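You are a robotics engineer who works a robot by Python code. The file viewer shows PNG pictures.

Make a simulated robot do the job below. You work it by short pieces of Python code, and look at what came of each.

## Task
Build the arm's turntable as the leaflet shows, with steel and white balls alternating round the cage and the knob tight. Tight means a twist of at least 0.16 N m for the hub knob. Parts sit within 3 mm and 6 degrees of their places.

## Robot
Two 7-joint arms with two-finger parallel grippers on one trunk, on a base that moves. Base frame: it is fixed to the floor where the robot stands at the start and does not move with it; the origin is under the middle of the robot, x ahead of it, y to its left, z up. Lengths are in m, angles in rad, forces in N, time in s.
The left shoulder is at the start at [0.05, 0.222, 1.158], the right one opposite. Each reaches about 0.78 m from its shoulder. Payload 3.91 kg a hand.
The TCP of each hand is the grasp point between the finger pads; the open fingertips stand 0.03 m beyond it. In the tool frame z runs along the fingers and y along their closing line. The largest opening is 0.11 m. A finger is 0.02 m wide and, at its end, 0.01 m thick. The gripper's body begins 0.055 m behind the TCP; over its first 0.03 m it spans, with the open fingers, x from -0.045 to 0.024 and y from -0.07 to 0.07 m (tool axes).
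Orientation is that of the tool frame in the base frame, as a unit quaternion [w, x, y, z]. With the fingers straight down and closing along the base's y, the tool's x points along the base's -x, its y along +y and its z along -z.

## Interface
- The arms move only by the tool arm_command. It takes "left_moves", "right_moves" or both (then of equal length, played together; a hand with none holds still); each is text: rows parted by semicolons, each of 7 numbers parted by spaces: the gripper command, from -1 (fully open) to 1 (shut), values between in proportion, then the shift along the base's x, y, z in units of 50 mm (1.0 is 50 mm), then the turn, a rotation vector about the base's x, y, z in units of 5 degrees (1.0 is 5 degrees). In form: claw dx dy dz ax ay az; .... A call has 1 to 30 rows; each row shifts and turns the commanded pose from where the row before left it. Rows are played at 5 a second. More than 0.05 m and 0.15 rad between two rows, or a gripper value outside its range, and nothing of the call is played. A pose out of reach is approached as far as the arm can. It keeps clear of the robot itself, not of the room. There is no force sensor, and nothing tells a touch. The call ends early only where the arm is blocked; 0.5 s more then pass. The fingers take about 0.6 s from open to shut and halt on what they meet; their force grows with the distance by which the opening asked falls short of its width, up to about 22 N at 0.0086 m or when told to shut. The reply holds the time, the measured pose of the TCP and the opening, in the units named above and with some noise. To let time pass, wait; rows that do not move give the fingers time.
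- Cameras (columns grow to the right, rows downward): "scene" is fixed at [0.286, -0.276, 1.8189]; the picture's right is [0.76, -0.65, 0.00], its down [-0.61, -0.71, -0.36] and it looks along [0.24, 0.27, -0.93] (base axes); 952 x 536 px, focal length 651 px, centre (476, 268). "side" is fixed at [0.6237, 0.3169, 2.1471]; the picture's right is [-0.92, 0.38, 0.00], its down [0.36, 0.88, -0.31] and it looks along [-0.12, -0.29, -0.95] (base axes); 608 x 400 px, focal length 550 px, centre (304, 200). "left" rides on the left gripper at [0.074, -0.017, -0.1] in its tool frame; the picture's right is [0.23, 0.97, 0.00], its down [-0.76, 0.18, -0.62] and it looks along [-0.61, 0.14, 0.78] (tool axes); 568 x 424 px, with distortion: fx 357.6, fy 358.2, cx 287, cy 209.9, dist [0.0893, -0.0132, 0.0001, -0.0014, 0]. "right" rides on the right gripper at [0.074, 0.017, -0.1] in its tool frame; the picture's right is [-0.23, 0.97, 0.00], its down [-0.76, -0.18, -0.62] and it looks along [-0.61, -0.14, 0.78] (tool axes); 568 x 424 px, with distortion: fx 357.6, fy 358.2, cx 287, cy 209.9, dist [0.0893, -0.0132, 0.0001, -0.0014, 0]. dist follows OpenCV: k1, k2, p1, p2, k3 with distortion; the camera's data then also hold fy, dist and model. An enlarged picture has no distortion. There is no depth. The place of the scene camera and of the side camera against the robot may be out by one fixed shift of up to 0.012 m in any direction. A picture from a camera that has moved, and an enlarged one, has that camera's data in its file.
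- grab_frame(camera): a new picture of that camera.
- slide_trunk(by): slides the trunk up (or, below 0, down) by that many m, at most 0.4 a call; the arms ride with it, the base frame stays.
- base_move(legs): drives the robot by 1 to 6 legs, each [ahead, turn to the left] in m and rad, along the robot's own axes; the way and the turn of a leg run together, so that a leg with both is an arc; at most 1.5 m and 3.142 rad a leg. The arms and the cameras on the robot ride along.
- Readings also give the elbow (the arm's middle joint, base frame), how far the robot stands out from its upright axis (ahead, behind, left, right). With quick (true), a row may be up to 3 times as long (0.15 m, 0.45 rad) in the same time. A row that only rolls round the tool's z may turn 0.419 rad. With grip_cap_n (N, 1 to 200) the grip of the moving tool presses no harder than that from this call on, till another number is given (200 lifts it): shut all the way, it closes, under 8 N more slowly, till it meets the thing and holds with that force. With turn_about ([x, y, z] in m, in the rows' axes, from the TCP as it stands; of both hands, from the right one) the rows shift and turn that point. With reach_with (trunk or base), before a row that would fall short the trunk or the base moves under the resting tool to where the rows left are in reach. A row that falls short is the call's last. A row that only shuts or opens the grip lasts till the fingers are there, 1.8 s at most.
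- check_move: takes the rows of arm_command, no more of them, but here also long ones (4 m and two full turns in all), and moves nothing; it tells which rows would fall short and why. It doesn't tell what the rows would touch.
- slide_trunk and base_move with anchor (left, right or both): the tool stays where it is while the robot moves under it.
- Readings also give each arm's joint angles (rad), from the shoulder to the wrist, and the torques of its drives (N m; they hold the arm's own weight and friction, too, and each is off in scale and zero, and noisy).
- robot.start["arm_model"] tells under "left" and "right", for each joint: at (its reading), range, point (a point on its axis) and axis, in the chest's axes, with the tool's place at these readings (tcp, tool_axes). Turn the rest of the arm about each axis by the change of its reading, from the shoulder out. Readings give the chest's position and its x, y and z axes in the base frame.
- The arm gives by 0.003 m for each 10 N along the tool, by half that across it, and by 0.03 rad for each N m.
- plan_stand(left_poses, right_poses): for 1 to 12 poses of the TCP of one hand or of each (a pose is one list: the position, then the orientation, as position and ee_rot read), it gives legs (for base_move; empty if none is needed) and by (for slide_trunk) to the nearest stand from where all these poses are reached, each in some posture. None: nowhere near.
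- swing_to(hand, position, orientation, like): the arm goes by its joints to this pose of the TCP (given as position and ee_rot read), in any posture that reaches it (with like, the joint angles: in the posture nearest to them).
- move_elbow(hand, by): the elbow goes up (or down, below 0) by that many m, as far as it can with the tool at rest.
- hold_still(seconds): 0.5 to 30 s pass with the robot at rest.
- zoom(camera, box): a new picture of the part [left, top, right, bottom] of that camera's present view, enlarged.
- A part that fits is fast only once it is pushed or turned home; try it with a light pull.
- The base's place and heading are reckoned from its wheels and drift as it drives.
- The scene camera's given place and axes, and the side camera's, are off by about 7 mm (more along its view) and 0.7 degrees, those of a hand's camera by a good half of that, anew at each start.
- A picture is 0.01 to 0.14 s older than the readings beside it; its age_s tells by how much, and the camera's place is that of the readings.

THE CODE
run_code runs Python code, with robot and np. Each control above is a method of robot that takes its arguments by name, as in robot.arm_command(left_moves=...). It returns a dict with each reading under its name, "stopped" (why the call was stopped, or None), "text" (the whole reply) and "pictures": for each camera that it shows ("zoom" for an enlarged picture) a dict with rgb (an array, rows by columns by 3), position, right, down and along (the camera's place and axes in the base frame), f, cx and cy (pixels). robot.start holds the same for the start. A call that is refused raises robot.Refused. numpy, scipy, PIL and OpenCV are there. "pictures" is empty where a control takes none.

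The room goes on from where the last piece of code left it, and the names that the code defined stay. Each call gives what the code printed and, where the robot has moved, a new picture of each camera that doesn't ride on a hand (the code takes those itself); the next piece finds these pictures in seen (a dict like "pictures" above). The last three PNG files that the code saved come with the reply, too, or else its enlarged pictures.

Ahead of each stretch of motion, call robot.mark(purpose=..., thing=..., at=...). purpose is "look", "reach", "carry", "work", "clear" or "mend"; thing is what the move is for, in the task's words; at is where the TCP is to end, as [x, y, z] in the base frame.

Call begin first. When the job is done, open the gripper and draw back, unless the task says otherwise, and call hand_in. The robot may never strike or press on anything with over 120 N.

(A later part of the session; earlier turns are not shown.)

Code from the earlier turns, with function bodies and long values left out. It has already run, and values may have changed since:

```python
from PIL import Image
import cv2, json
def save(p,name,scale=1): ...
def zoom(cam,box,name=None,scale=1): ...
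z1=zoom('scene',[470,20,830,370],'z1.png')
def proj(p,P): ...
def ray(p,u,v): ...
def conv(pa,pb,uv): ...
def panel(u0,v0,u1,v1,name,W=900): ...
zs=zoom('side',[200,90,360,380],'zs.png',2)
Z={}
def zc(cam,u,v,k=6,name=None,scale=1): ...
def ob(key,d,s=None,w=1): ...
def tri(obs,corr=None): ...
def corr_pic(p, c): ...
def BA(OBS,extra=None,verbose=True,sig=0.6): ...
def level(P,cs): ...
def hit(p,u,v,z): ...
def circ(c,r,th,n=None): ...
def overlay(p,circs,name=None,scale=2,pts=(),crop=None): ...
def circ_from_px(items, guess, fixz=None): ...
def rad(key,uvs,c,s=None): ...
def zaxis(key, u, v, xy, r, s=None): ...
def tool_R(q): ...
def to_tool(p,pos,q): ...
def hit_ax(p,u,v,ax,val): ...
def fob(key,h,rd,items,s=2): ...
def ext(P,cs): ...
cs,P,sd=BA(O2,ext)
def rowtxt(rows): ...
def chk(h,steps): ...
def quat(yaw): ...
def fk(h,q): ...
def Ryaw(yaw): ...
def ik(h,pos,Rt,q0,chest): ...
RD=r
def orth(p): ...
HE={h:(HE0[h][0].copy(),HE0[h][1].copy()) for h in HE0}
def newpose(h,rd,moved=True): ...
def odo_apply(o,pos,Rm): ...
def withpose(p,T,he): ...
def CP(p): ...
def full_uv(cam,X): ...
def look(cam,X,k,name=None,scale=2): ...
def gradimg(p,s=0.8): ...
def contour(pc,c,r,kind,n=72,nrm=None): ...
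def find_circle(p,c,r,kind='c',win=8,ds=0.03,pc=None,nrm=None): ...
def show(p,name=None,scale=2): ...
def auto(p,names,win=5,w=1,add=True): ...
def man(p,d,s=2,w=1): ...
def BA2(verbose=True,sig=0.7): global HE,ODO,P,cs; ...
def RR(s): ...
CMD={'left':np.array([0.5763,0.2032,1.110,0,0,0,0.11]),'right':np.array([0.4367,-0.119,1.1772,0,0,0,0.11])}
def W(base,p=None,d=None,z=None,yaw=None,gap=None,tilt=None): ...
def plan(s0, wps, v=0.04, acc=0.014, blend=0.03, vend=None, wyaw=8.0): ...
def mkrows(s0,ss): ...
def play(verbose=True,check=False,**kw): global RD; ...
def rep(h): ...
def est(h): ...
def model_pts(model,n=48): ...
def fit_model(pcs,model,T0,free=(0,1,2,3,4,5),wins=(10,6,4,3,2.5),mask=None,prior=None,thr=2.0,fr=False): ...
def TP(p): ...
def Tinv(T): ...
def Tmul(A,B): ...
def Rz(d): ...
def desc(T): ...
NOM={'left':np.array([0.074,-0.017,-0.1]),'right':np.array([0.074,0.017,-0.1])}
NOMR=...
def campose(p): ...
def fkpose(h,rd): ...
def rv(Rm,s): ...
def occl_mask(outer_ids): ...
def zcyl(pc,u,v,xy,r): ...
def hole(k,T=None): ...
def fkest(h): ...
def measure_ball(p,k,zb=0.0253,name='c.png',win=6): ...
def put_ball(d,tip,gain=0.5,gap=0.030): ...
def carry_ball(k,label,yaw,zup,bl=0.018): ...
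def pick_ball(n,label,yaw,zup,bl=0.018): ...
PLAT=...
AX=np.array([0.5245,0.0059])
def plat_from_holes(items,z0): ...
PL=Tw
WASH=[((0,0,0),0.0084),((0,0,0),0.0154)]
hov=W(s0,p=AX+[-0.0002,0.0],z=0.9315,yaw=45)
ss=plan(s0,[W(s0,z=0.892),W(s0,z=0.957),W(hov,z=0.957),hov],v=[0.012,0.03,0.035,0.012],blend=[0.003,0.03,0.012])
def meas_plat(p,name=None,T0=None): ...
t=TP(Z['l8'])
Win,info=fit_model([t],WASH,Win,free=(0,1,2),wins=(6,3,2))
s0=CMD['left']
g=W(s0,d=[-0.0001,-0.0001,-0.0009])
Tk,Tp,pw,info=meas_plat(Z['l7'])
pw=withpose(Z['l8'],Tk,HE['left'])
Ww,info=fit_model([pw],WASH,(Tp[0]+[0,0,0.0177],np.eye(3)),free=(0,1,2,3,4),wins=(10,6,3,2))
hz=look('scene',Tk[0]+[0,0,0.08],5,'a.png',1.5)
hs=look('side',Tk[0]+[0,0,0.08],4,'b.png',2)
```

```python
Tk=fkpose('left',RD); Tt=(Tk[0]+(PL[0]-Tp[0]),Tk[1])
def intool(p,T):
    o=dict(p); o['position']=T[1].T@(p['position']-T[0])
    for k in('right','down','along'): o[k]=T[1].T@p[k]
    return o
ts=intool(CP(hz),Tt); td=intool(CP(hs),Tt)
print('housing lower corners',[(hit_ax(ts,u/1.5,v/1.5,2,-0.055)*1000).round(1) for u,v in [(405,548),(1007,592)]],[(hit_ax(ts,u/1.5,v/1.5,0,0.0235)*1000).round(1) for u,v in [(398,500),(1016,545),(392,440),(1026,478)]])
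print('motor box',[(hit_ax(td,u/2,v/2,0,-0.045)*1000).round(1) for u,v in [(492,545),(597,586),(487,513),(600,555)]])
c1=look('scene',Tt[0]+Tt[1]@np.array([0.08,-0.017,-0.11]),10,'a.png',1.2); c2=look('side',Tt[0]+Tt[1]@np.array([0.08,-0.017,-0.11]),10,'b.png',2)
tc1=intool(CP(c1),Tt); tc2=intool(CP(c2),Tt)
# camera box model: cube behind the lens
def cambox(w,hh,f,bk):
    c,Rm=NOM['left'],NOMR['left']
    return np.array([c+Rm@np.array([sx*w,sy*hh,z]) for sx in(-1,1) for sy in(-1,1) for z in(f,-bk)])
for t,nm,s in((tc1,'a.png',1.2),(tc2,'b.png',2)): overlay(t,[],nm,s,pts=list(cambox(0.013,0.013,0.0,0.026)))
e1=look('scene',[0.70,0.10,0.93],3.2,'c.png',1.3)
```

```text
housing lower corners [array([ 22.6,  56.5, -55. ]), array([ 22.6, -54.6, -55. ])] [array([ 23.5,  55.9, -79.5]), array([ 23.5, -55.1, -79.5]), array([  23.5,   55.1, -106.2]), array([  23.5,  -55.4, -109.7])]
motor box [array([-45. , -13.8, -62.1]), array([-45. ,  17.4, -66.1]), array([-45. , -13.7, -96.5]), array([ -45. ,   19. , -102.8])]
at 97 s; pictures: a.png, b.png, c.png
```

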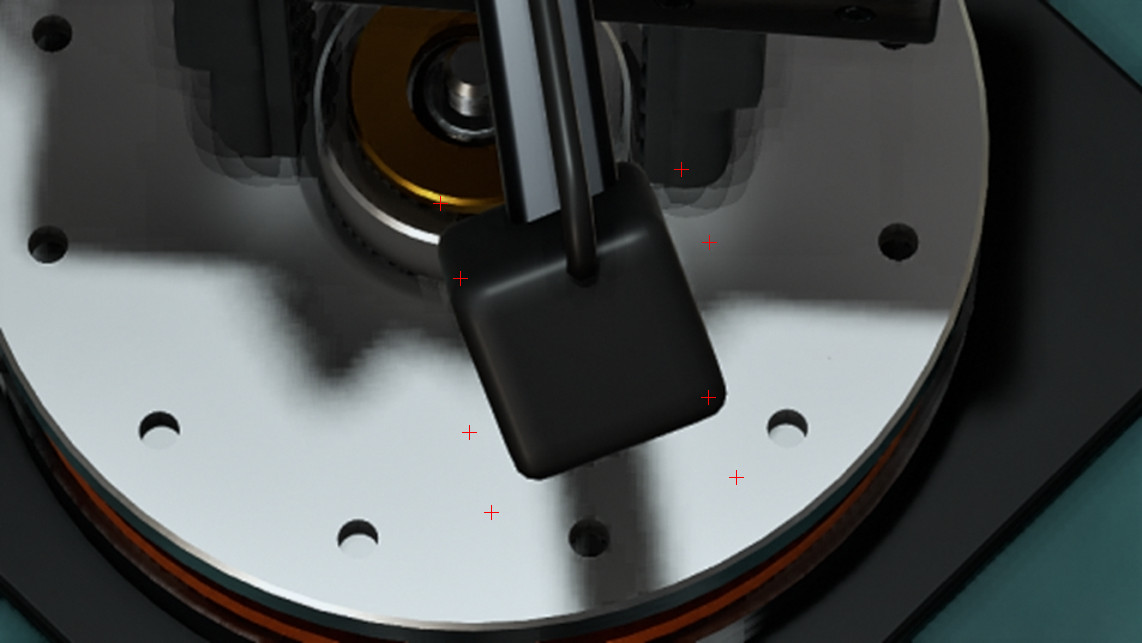

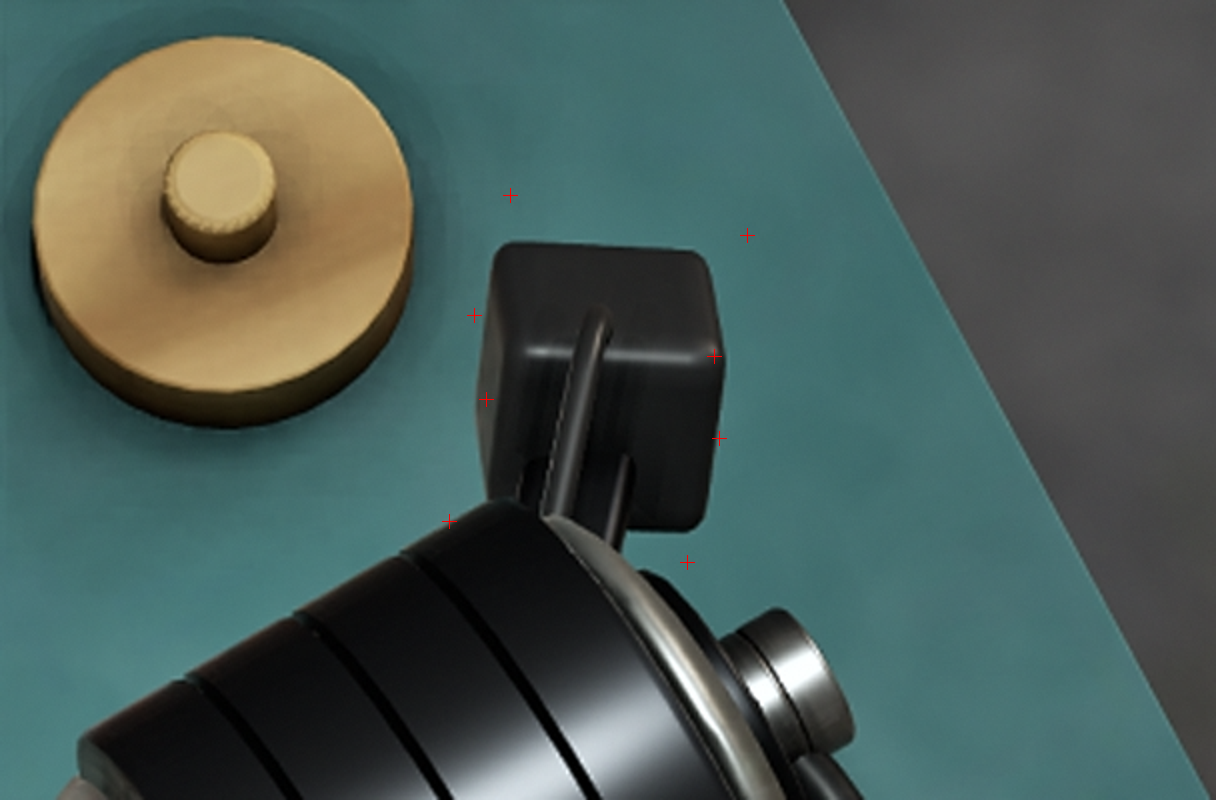

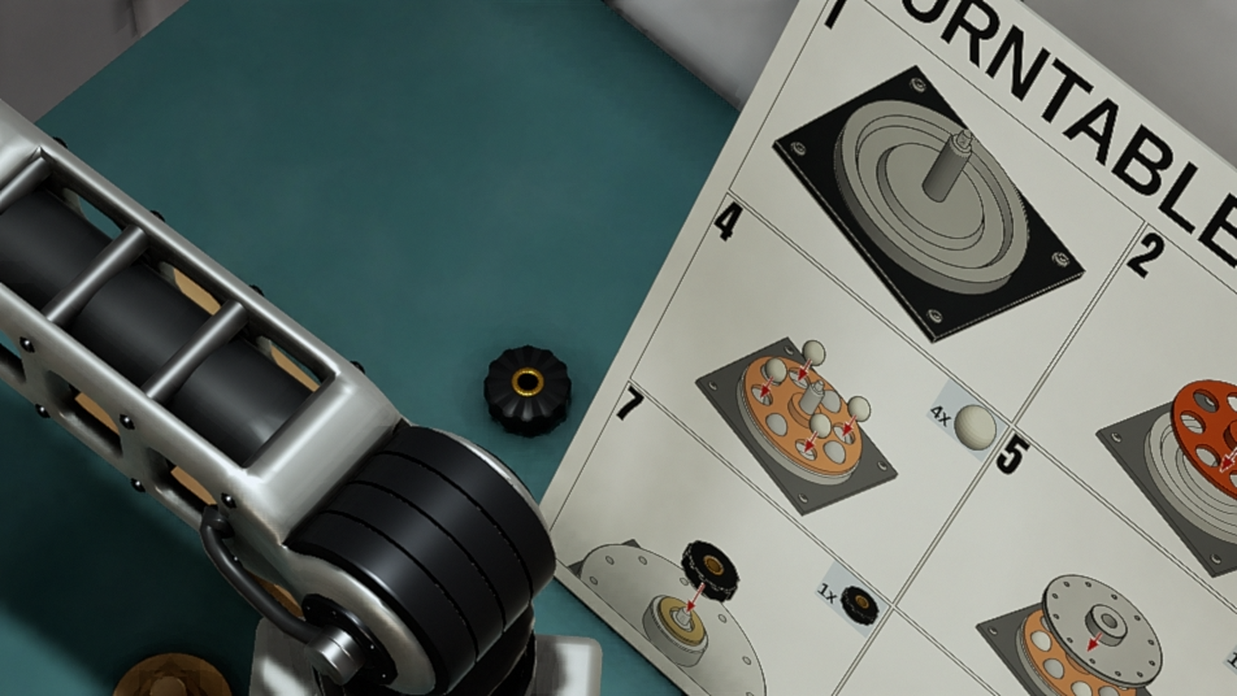

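```python
BL=tri([(CP(Z['s_ball']),'',1019/1.5,459/1.5,1),(CP(Z['d_ball']),'',346/2,218/2,1),(CP(Z['l1']),'',212/2,298/2,1)])
z1['cam']='scene'; zs['cam']='side'
TL=tri([(CP(z1),'',357,11,1),(CP(zs),'',331/2,586/2,1)]); TR=tri([(CP(z1),'',753,319,1),(CP(zs),'',126/2,85/2,1)]); BR=tri([(CP(z1),'',532,524,1),(CP(Z['d_pl']),'',73/2,357/2,1)])
print(BL.round(4),TL.round(4),TR.round(4),BR.round(4))
eu=(TL-BL)/np.linalg.norm(TL-BL); ew=np.r_[(TL-TR)[:2],0]; ew/=np.linalg.norm(ew); nf=np.cross(eu,ew); nf*=-np.sign(nf[0]); print(eu,ew,nf,eu@ew)
def boxpts(lo,hi,n=9):
    g=np.array(np.meshgrid(*[np.linspace(a,b,n) for a,b in zip(lo,hi)])).reshape(3,-1).T; return g
def cyl(r,z0,z1):
    th=np.linspace(0,2*np.pi,36); return np.vstack([np.stack([r*np.cos(th),r*np.sin(th),0*th+z],1) for z in np.linspace(z0,z1,5)])
cb=boxpts([-.0135,-.0135,-.026],[.0135,.0135,0.001])@NOMR['left'].T+NOM['left']
HAND={'housing':boxpts([-.0235,-.056,-.112],[.0235,.056,-.055],15),'motor':boxpts([-.045,-.02,-.102],[-.023,.02,-.058]),'cam':cb,'wrist':np.vstack([cyl(.037,-.15,-.112),cyl(.055,-.23,-.15)]),
      'fingers':boxpts([-.013,-.043,-.055],[.013,.043,.03])}
def clear(pos,Rm):
    o={}
    for k,X in HAND.items():
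        Y=X@Rm.T+pos-BL; a=Y@nf; b=Y@ew
        dd=np.where((a>0)&(b>0),np.hypot(a,b),np.maximum(a,b)); o[k]=round(float(dd.min())*1000,1)
    return o
kp=np.r_[P['knob'][:2],0.8745]
for y in list(range(-50,100,10))+[65,75]: print(y,clear(kp,Ryaw(y)))
```

```text
[0.6483 0.0948 0.844 ] [0.798  0.1052 1.105 ] [ 0.8278 -0.313   1.1038] [ 0.6777 -0.3224  0.8475]
[0.49713055 0.03454589 0.86698777] [-0.0710991   0.99746926  0.        ] [-0.86479365 -0.06164205  0.49832862] -0.000887072668286843
-50 {'housing': 12.1, 'motor': -2.3, 'cam': 108.2, 'wrist': 14.4, 'fingers': 10.1}
-40 {'housing': 7.3, 'motor': 0.2, 'cam': 104.0, 'wrist': 14.3, 'fingers': 5.9}
-30 {'housing': 1.1, 'motor': 4.1, 'cam': 99.1, 'wrist': 14.3, 'fingers': 3.0}
-20 {'housing': -3.0, 'motor': 9.2, 'cam': 93.7, 'wrist': 14.2, 'fingers': 1.3}
-10 {'housing': -9.4, 'motor': 15.5, 'cam': 87.8, 'wrist': 14.1, 'fingers': 1.0}
0 {'housing': -11.7, 'motor': 22.7, 'cam': 81.6, 'wrist': 14.1, 'fingers': 2.0}
10 {'housing': -9.3, 'motor': 28.3, 'cam': 75.1, 'wrist': 14.0, 'fingers': 1.7}
20 {'housing': -9.1, 'motor': 32.9, 'cam': 68.4, 'wrist': 14.0, 'fingers': 0.9}
30 {'housing': -10.4, 'motor': 37.9, 'cam': 61.2, 'wrist': 13.9, 'fingers': 1.5}
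40 {'housing': -13.3, 'motor': 43.2, 'cam': 52.9, 'wrist': 13.9, 'fingers': 3.4}
50 {'housing': -10.0, 'motor': 48.5, 'cam': 43.8, 'wrist': 13.9, 'fingers': 6.6}
60 {'housing': -5.0, 'motor': 53.7, 'cam': 32.3, 'wrist': 13.9, 'fingers': 11.0}
70 {'housing': 1.6, 'motor': 58.7, 'cam': 19.3, 'wrist': 13.9, 'fingers': 16.4}
80 {'housing': 9.4, 'motor': 63.3, 'cam': 6.2, 'wrist': 13.8, 'fingers': 22.8}
90 {'housing': 18.4, 'motor': 67.4, 'cam': -6.6, 'wrist': 13.8, 'fingers': 29.8}
65 {'housing': -1.9, 'motor': 56.2, 'cam': 25.8, 'wrist': 14.6, 'fingers': 13.6}
75 {'housing': 5.3, 'motor': 61.1, 'cam': 12.7, 'wrist': 14.7, 'fingers': 19.5}
at 97 s; pictures: none, as the robot has not moved
```

```python
pk=CP(Z['l_knob']); K=P['knob']
for u,v in [(389,460),(390,408),(590,579),(503,571),(670,558),(710,512),(430,528),(515,326),(596,337)]:
    q=hit(pk,u/2,v/2,K[2]-0.001)-K; print(round(np.degrees(np.arctan2(q[1],q[0]))%30,1),round(np.hypot(*q[:2])*1000,1),end=' | ')
print()
print('bottom',[zcyl(pk,u/2,v/2,K[:2],0.018) for u,v in [(545,250),(628,262),(470,270)]],K)
kd=look('side',K,6); ks=look('scene',K,9)
def rect(pc,c,z,R=0.024,n=500):
    g=np.linspace(-R,R,n); X,Y=np.meshgrid(g,g[::-1]); Q=np.stack([c[0]+X.ravel(),c[1]+Y.ravel(),0*X.ravel()+z],1); uv=proj(pc,Q)
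    return cv2.remap(pc['rgb'],(uv[:,0]-.5).reshape(n,n).astype(np.float32),(uv[:,1]-.5).reshape(n,n).astype(np.float32),cv2.INTER_CUBIC)
ims=[rect(CP(p_),K,K[2]-0.001) for p_ in(kd,ks,Z['l_knob'])]
Image.fromarray((np.sqrt(np.hstack(ims)/255.)*255).astype(np.uint8)).save('a.png')
```

```text
16.6 17.7 | 22.5 17.5 | 18.7 17.9 | 18.4 18.5 | 20.0 18.3 | 16.9 18.0 | 18.9 18.2 | 17.5 17.5 | 19.5 17.5 | 
bottom [[0.8417, 0.8009], [0.8412, 0.7964], [0.8423, 0.816]] [0.69572575 0.14411986 0.85534794]
at 97 s; pictures: a.png
```

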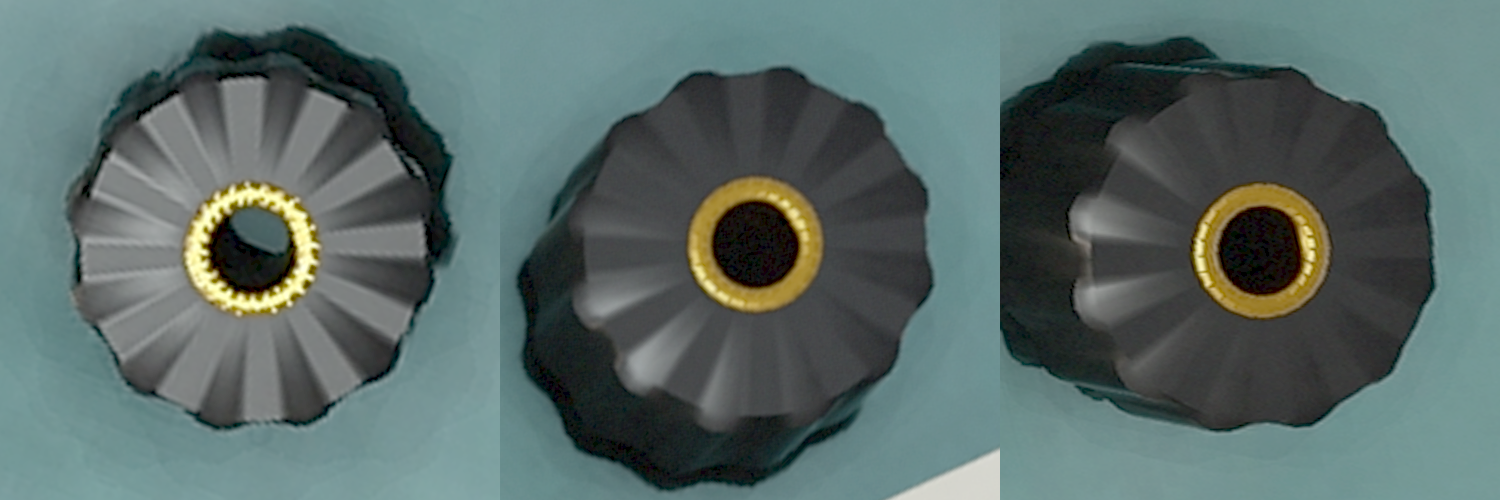

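```python
s0=CMD['left']; hov=W(s0,p=K[:2]+[0,0.0005],z=0.90,yaw=77.5,gap=0.048)
ss=plan(s0,[W(s0,z=0.96),W(hov,p=[0.62,0.145,0.955],yaw=72),W(hov,z=0.945),hov],v=[0.03,0.04,0.035,0.02],blend=[0.015,0.06,0.025])
for s in ss: print(s[:4].round(3),min(clear(s[:3],RR(s)).values()),end=' ; ')
print(play(left=ss,check=True))
assert min(min(clear(s[:3],RR(s)).values()) for s in ss)>6
robot.mark(purpose='reach',thing='hub knob',at=[float(K[0]),float(K[1]),0.874])
play(left=ss)
Z['l9']=look('left',K,2.2)
Tk=fkpose('left',RD); pw=withpose(Z['l9'],Tk,HE['left'])
KNOB=[((0,0,0),0.0064),((0,0,0),0.0042)]
overlay(pw,[(K,0.0064),(K,0.0042),(K-[0,0,.001],0.018)],'c.png')
e1=look('scene',[0.72,0.11,0.95],5,'a.png',1.3); e2=look('side',[0.72,0.11,0.95],4.5,'b.png',2)
```

```text
[ 0.525  0.006  0.936 45.   ] 110.1 ; [ 0.528  0.01   0.958 45.898] 117.8 ; [ 0.546  0.037  0.959 51.014] 99.5 ; [ 0.568  0.069  0.958 57.263] 76.2 ; [ 0.587  0.097  0.957 62.784] 56.0 ; [ 0.606  0.12   0.955 67.399] 42.3 ; [ 0.629  0.138  0.953 71.63 ] 27.9 ; [ 0.657  0.145  0.95  74.711] 22.7 ; [ 0.686  0.145  0.943 76.803] 8.0 ; [ 0.696  0.145  0.923 77.5  ] 7.9 ; [ 0.696  0.145  0.907 77.5  ] 7.9 ; [ 0.696  0.145  0.9   77.5  ] 7.9 ; every row is in reach
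t=100.0 left cmd [ 0.6957  0.1446  0.9    77.5     0.      0.      0.048 ] err mm [-0.3 -0.5 -0.5] mrad [-3.  0. -0.] gap 0.0473 
   q [1.428, 0.328, -1.546, 0.955, -1.665, 1.473, -1.157] tq [17.87, 0.34, 7.52, 1.93, -0.12, -0.12, -0.07] chest [0.117, -0.0002, 1.1605]
at 100 s; pictures: scene, side, c.png, a.png, b.png
```

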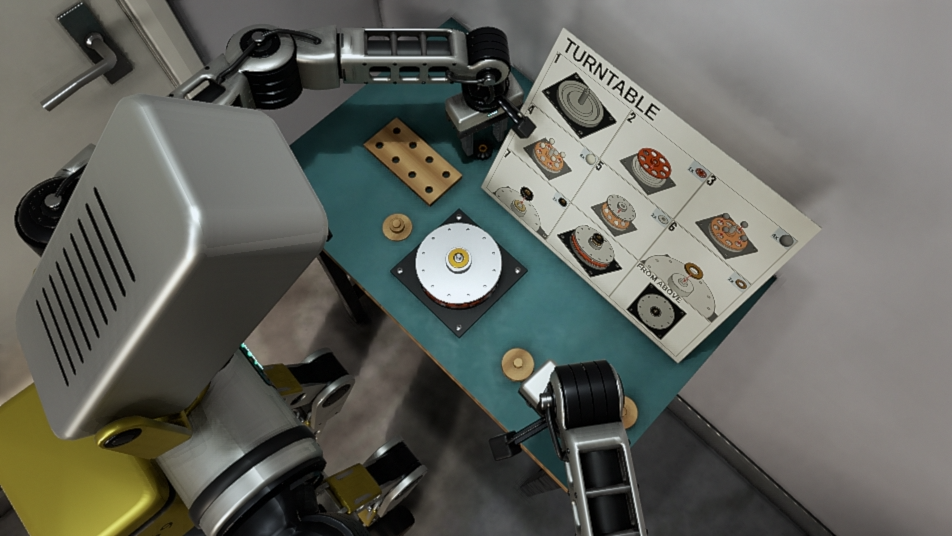

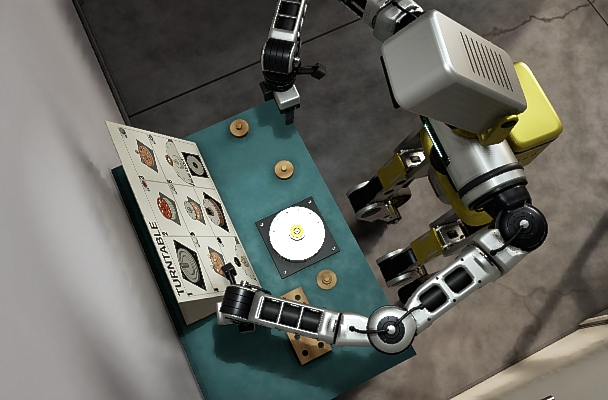

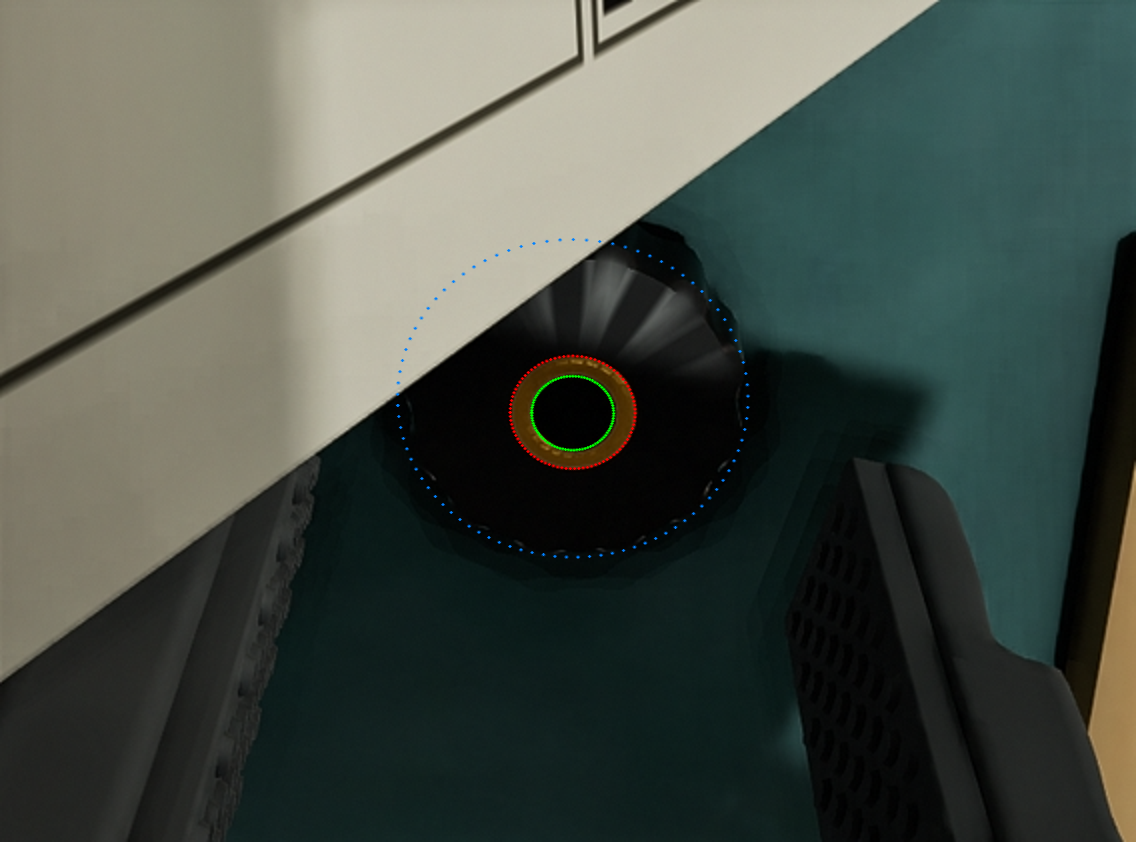

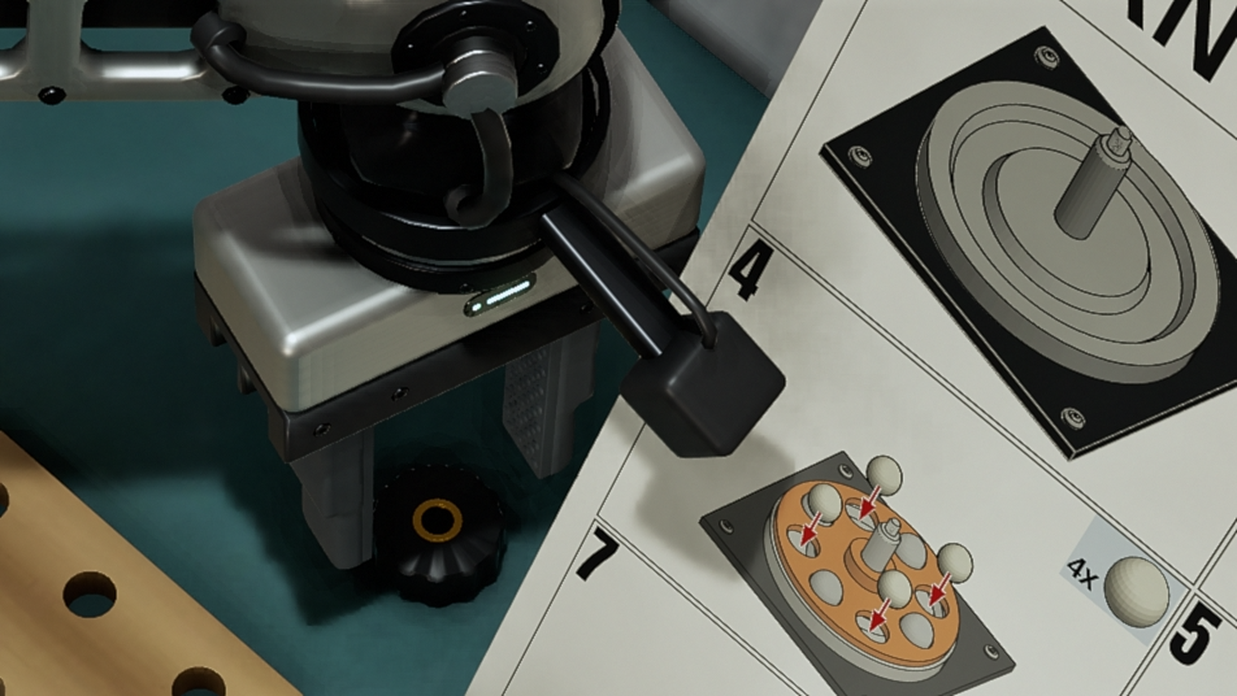

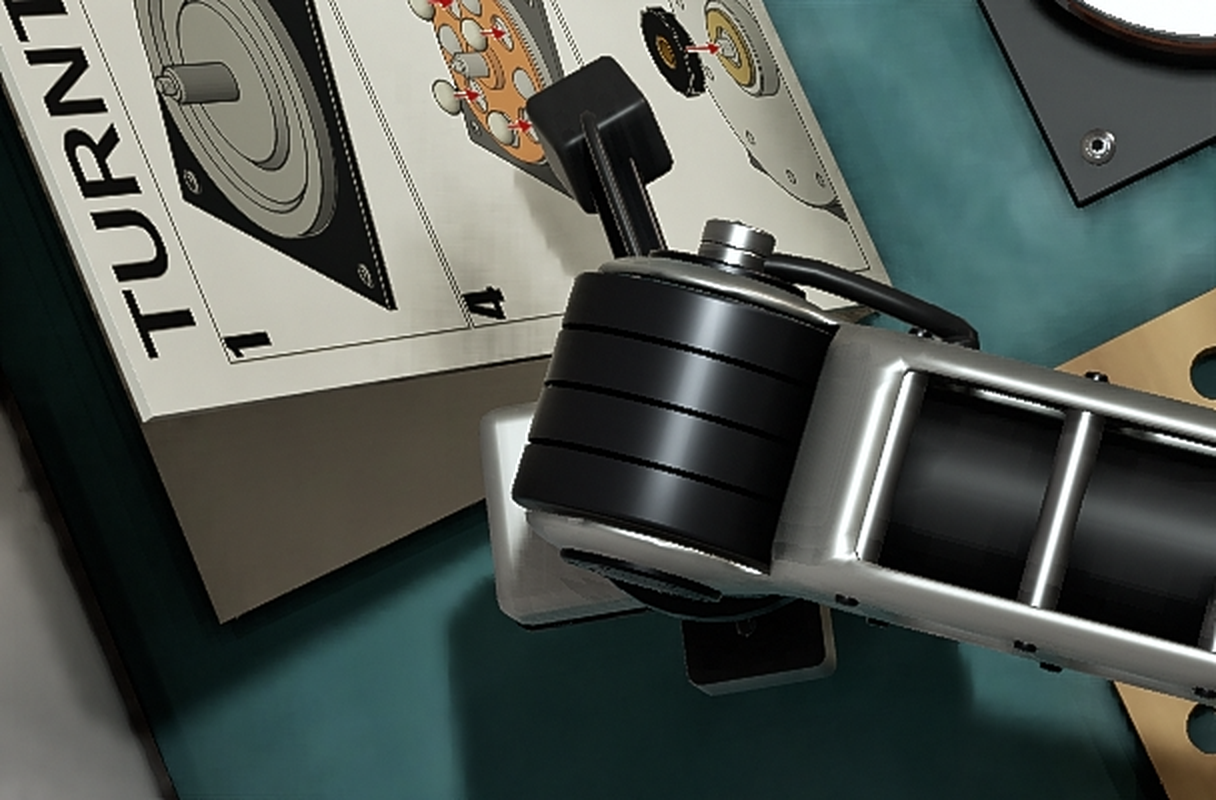

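```python
# leaflet edge seen from the hand camera: plane through the camera and the edge
n_=np.cross(ray(pw,0/2,684/2),ray(pw,940/2,0/2)); n_/=np.linalg.norm(n_)
print('edge model off plane (mm)',[round(float((BL+eu*s_-pw['position'])@n_*1000),1) for s_ in(0.08,0.12,0.16)],n_.round(2))
Tn,info=fit_model([pw],KNOB,(K,np.eye(3)),free=(0,1,2),wins=(4,3,2),fr=True,prior=np.array([.003,.003,.0002,1,1,1])); print(desc(Tn),info)
dk=Tn[0]-Tk[0]; print('knob-tcp',(dk*1000).round(1),'fk-cmd',((Tk[0]-CMD['left'][:3])*1000).round(1))
s0=CMD['left']; g=W(s0,d=[dk[0]*0.6,dk[1]*0.6,-0.0255],gap=0.046); print(clear(g[:3],RR(g)))
assert abs((BL+eu*0.12-pw['position'])@n_)<0.003 and np.linalg.norm(dk[:2])<0.002
play(left=plan(s0,[g],v=0.012)+[W(g,gap=0.0)])
e1=look('scene',[0.71,0.12,0.92],6,'a.png',1.3); Z['l10']=look('left',K,2.2,'c.png')
```

```text
edge model off plane (mm) [-0.3, -0.3, -0.2] [-0.59  0.74  0.31]
pos [695.62 144.15 855.35] tilt(deg) [0. 0.] yaw 0.00 {'n': 96, 'med': 0.22, 'x': array([-0.11,  0.03,  0.  ,  0.  ,  0.  ,  0.  ]), 'dr': array([0.03, 0.11])}
knob-tcp [ -0.   -0.2 -45.2] fk-cmd [-0.1 -0.3  0.6]
{'housing': 7.7, 'motor': 62.6, 'cam': 9.4, 'wrist': 14.2, 'fingers': 21.5}
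t=102.0 left cmd [ 0.6957  0.1445  0.8745 77.5     0.      0.      0.    ] err mm [ 0.3 -0.9  1. ] mrad [-3.  0. -0.] gap 0.0348 
   q [1.388, 0.312, -1.559, 0.92, -1.681, 1.429, -1.175] tq [17.9, 0.0, 7.62, 1.5, -0.07, -0.03, -0.12] chest [0.1169, -0.0001, 1.1605]
at 102 s; pictures: scene, side, a.png, c.png
```

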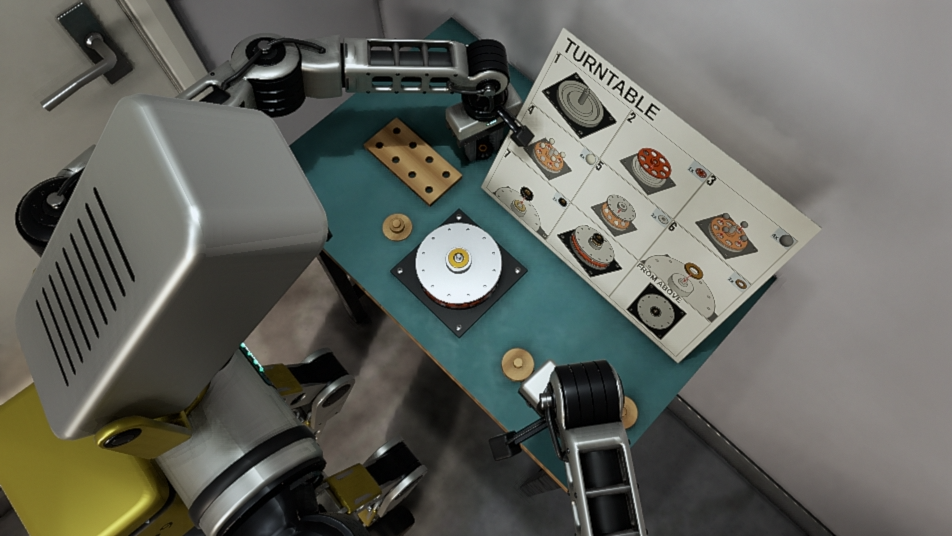

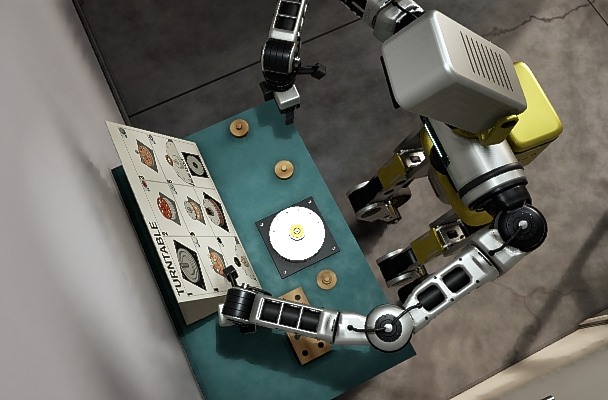

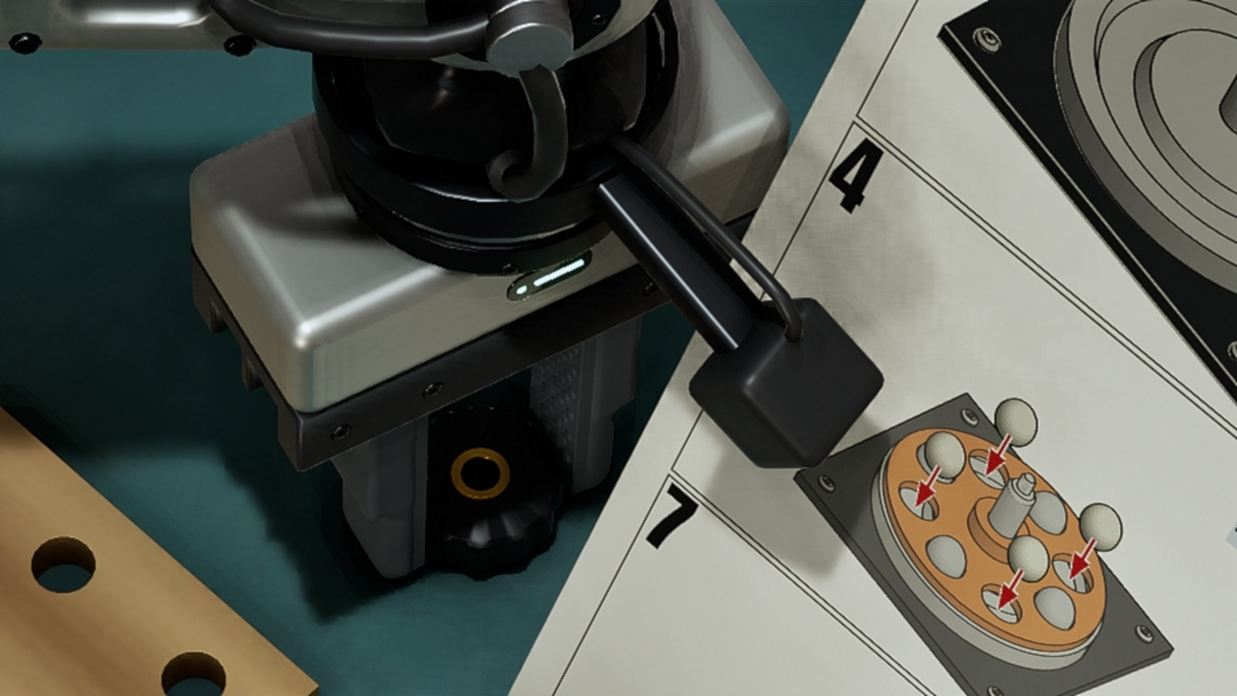

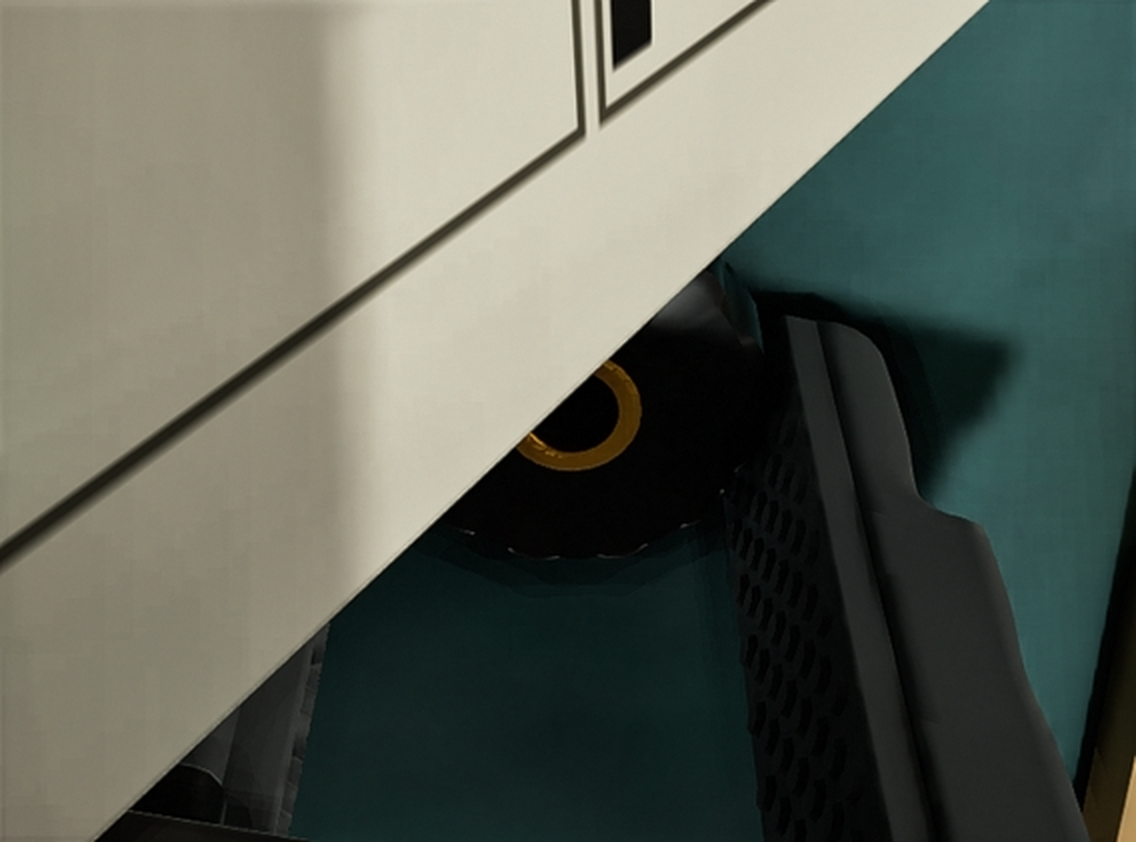

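```python
s0=CMD['left']; hov=W(s0,p=AX+[0.0001,-0.0001],z=0.945,yaw=257.5)
ss=plan(s0,[W(s0,z=0.915),W(s0,p=[0.665,0.148,0.955],yaw=85),W(hov,z=0.965),hov],v=[0.02,0.03,0.045,0.015],blend=[0.02,0.03,0.012])
print(len(ss),[min(clear(s[:3],RR(s)).values()) for s in ss][:16]); c=play(left=ss,check=True); print(c)
assert min(min(clear(s[:3],RR(s)).values()) for s in ss)>6 and 'every row' in c
robot.mark(purpose='carry',thing='hub knob',at=[float(AX[0]),float(AX[1]),0.94])
r=play(left=ss); print([l for l in r['text'].split('\n') if 'allow' in l])
Z['l7']=look('left',np.r_[AX,0.90],1.05); Tk,Tp,pw,info=meas_plat(Z['l7'],'a.png'); print(desc(Tp),info['n'],info['med'])
Z['l8']=look('left',Tk[0]-[0,0,0.027],2.6)
KNOB=[((0,0,0),0.00643),((0,0,0),0.0043)]
t=TP(Z['l8']); Kin,info=fit_model([t],KNOB,(np.array([0,0,0.0197]),np.diag([1,-1,-1.])),free=(0,1,2),wins=(8,5,3,2),prior=np.array([.003,.003,.0002,1,1,1])); print('in hand',desc(Kin),info['n'],info['med'])
Kw=Tmul(Tk,Kin); print('axis-knob',((Tp[0]-Kw[0])*1000).round(2),'tilt',rv(Tk[1],CMD['left']))
show(t,'c.png')
e1=look('scene',np.r_[AX,0.91],8,'b.png',1.3)
```

```text
28 [7.7, 8.1, 11.6, 22.8, 30.3, 31.6, 31.2, 32.2, 34.7, 38.4, 43.5, 49.8, 57.3, 64.6, 71.7, 77.4]
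every row is in reach
t=108.1 left cmd [  0.5246   0.0058   0.945  257.5      0.       0.       0.    ] err mm [1.3 1.1 2.1] mrad [-3.  0. -0.] gap 0.0348 
   q [1.45, 0.286, -1.511, 1.688, -1.682, 1.607, 2.749] tq [14.15, -0.94, 9.46, 2.03, -0.12, -0.01, -0.13] chest [0.1179, -0.0001, 1.1622]
["left joints allow a turn about the tool's z of: [5.76, -0.175]"]
pos [524.74   5.14 881.81] tilt(deg) [0. 0.] yaw 4.42 492 0.25
in hand pos [ 0.85 -0.02 19.61] tilt(deg) [0. 0.] yaw 0.00 92 0.24
axis-knob [ -1.96  -1.23 -45.81] tilt [-2.7  0.6 -1.9]
at 108 s; pictures: scene, side, a.png, c.png, b.png
```

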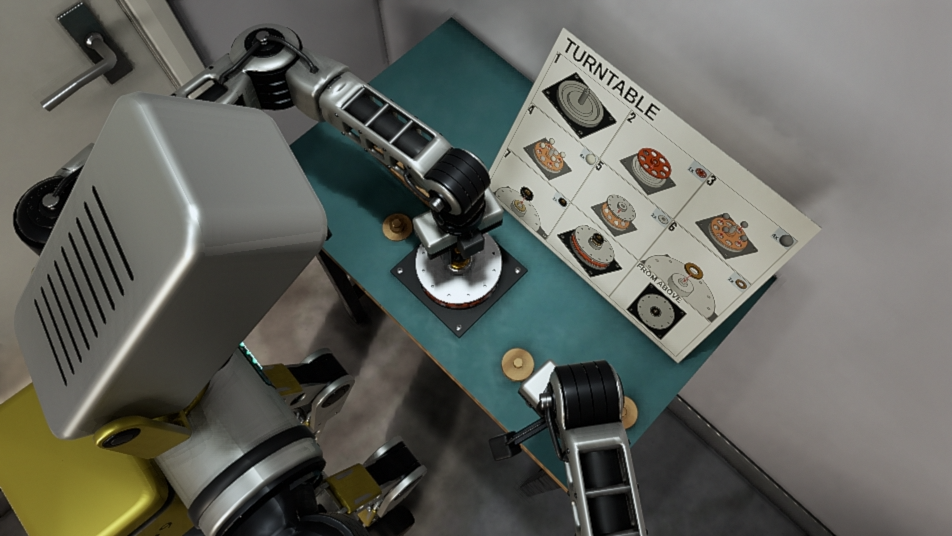

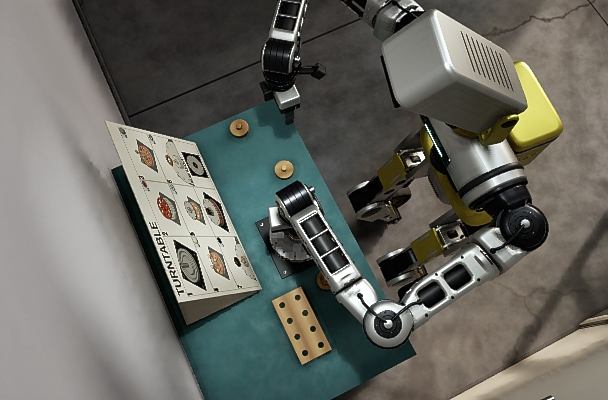

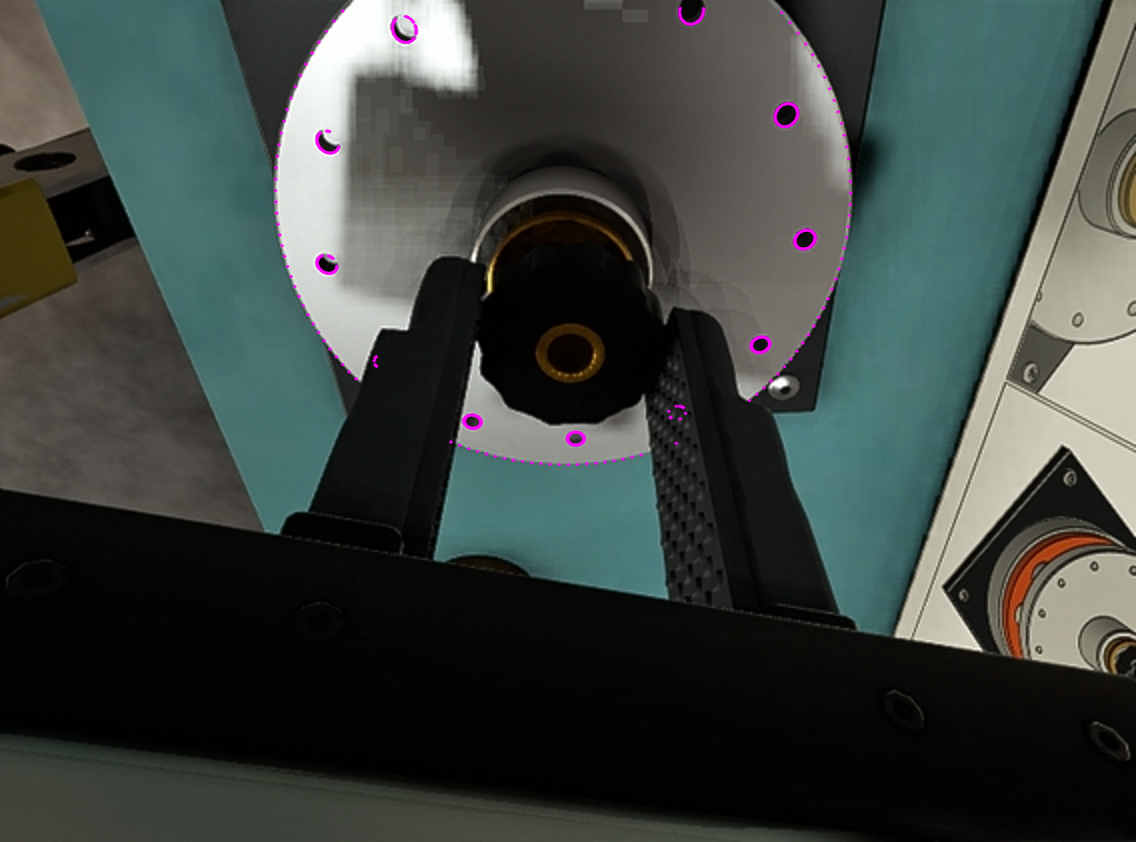

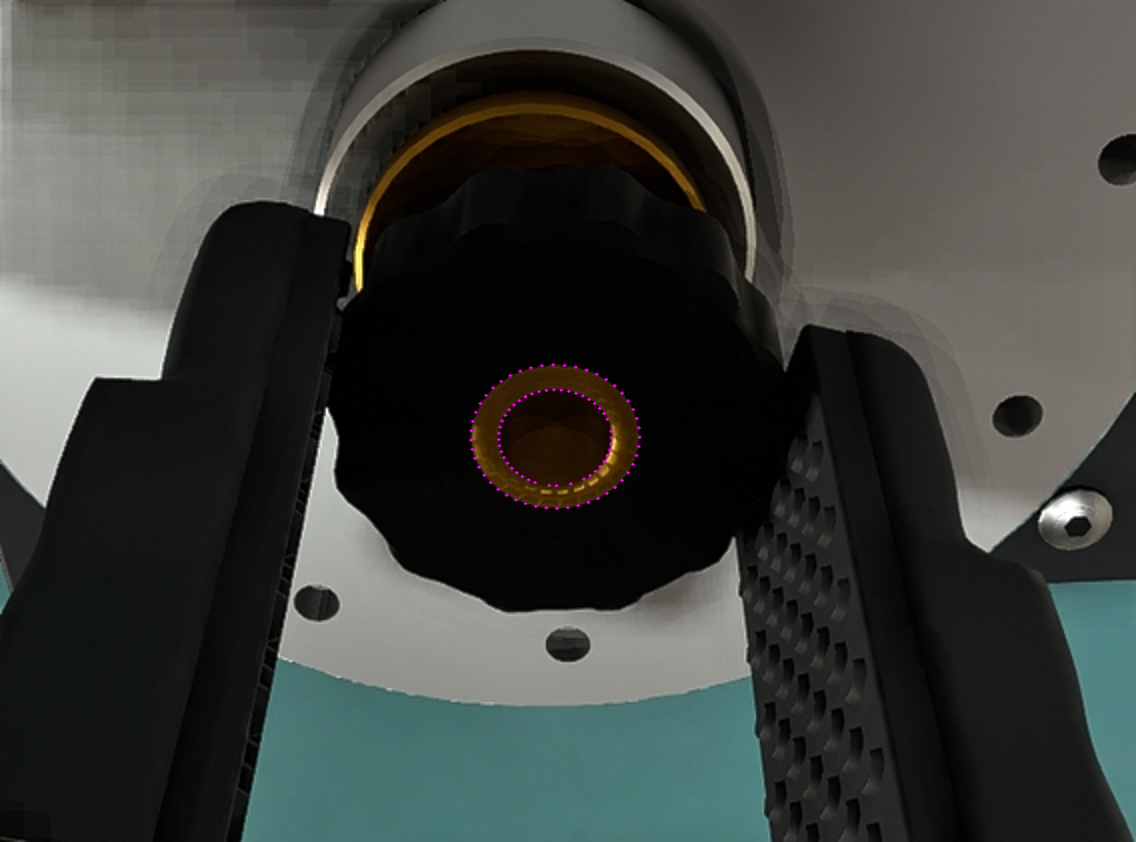

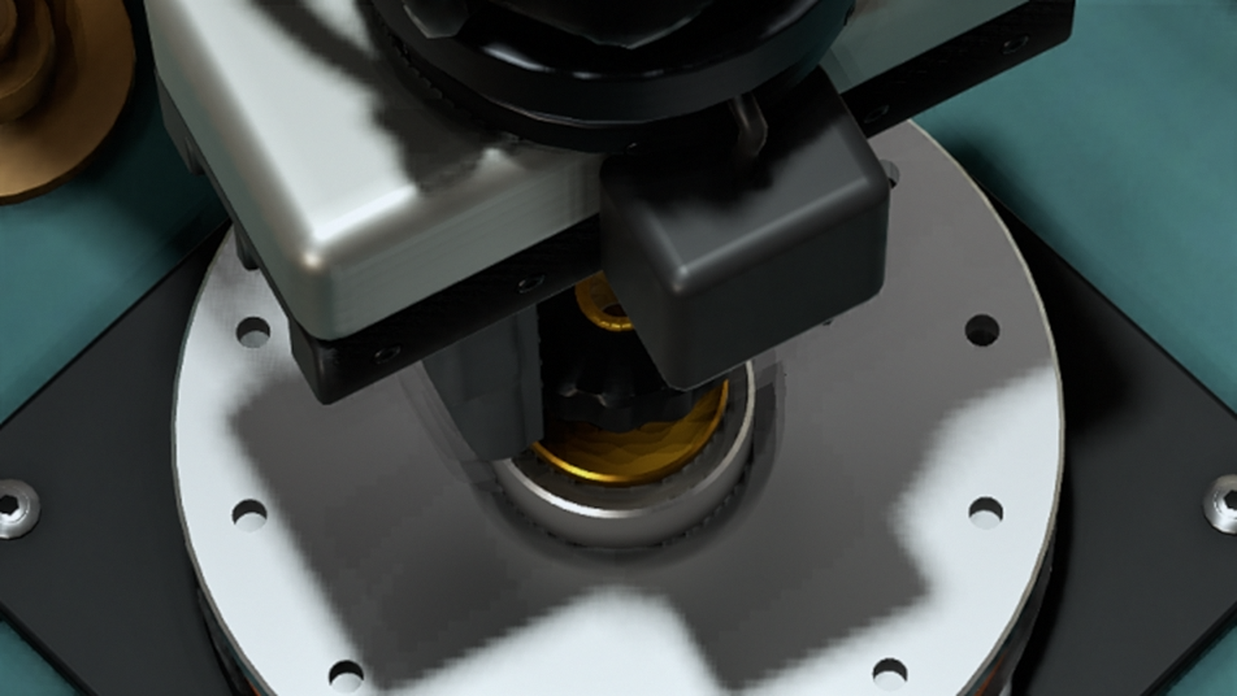

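```python
def meas_knob(show_=True,zprior=0.001,k=2.6):
    global Kin
    Z['l7']=look('left',np.r_[AX,0.90],1.05); Tk,Tp,pw,info=meas_plat(Z['l7'],'a.png' if show_ else None)
    Tm=(Tk[0]+(PL[0]-Tp[0]),Tk[1])   # hand in the map's frame
    Z['l8']=look('left',Tm[0]-[0,0,0.025],k); e1=look('scene',np.r_[AX,0.915],8); e2=look('side',np.r_[AX,0.915],6)
    pl_=withpose(Z['l8'],Tm,HE['left']); ps=CP(e1)
    K0=(Tm[0]+Tm[1]@Kin[0],np.eye(3))
    Ka,i1=fit_model([pl_],KNOB,K0,free=(0,1,2),wins=(8,5,3,2),prior=np.array([.003,.003,.00005,1,1,1]))
    Kb,i2=fit_model([pl_,ps],KNOB,Ka,free=(0,1,2),wins=(4,3,2),prior=np.array([.003,.003,zprior,1,1,1]))
    ns=len(ps['found'][0])//2 if ps['found'] else 0
    print('platter yaw %.2f'%np.degrees(np.arctan2(Tp[1][1,0],Tp[1][0,0])),'med',info['med'],'| TCP(map)',(Tm[0]*1000).round(2),'tilt',rv(Tk[1],CMD['left']))
    for nm,Kx in(('hand only',Ka),('hand+scene(%d)'%ns,Kb)): print('  ',nm,'knob top',(Kx[0]*1000).round(2),'axis-knob',((AX-Kx[0][:2])*1000).round(2),'in tool',(Tm[1].T@(Kx[0]-Tm[0])*1000).round(2))
    if show_: show(pl_,'c.png'); show(ps,'b.png',1.3)
    return Tm,Ka,Kb
s0=CMD['left']; g=W(s0,d=[-0.0014,-0.0008,-0.0034])
play(left=plan(s0,[g],v=0.004))
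Tm,Ka,Kb=meas_knob()
```

```text
t=108.8 left cmd [  0.5232   0.005    0.9416 257.5      0.       0.       0.    ] err mm [ 0.8 -0.5  1. ] mrad [-3.  0. -2.] gap 0.0348 
   q [1.443, 0.284, -1.518, 1.689, -1.689, 1.6, 2.754] tq [14.53, -1.45, 9.69, 1.31, -0.01, 0.03, -0.15] chest [0.1179, -0.0001, 1.1622]
platter yaw 4.53 med 0.26 | TCP(map) [524.99   5.57 941.51] tilt [-2.   1.4 -0.5]
   hand only knob top [525.13   6.35 921.9 ] axis-knob [-0.63 -0.45] in tool [ 0.84 -0.02 19.61]
   hand+scene(25) knob top [525.13   6.38 921.95] axis-knob [-0.63 -0.48] in tool [ 0.87 -0.02 19.56]
at 109 s; pictures: scene, side, a.png, c.png, b.png
```

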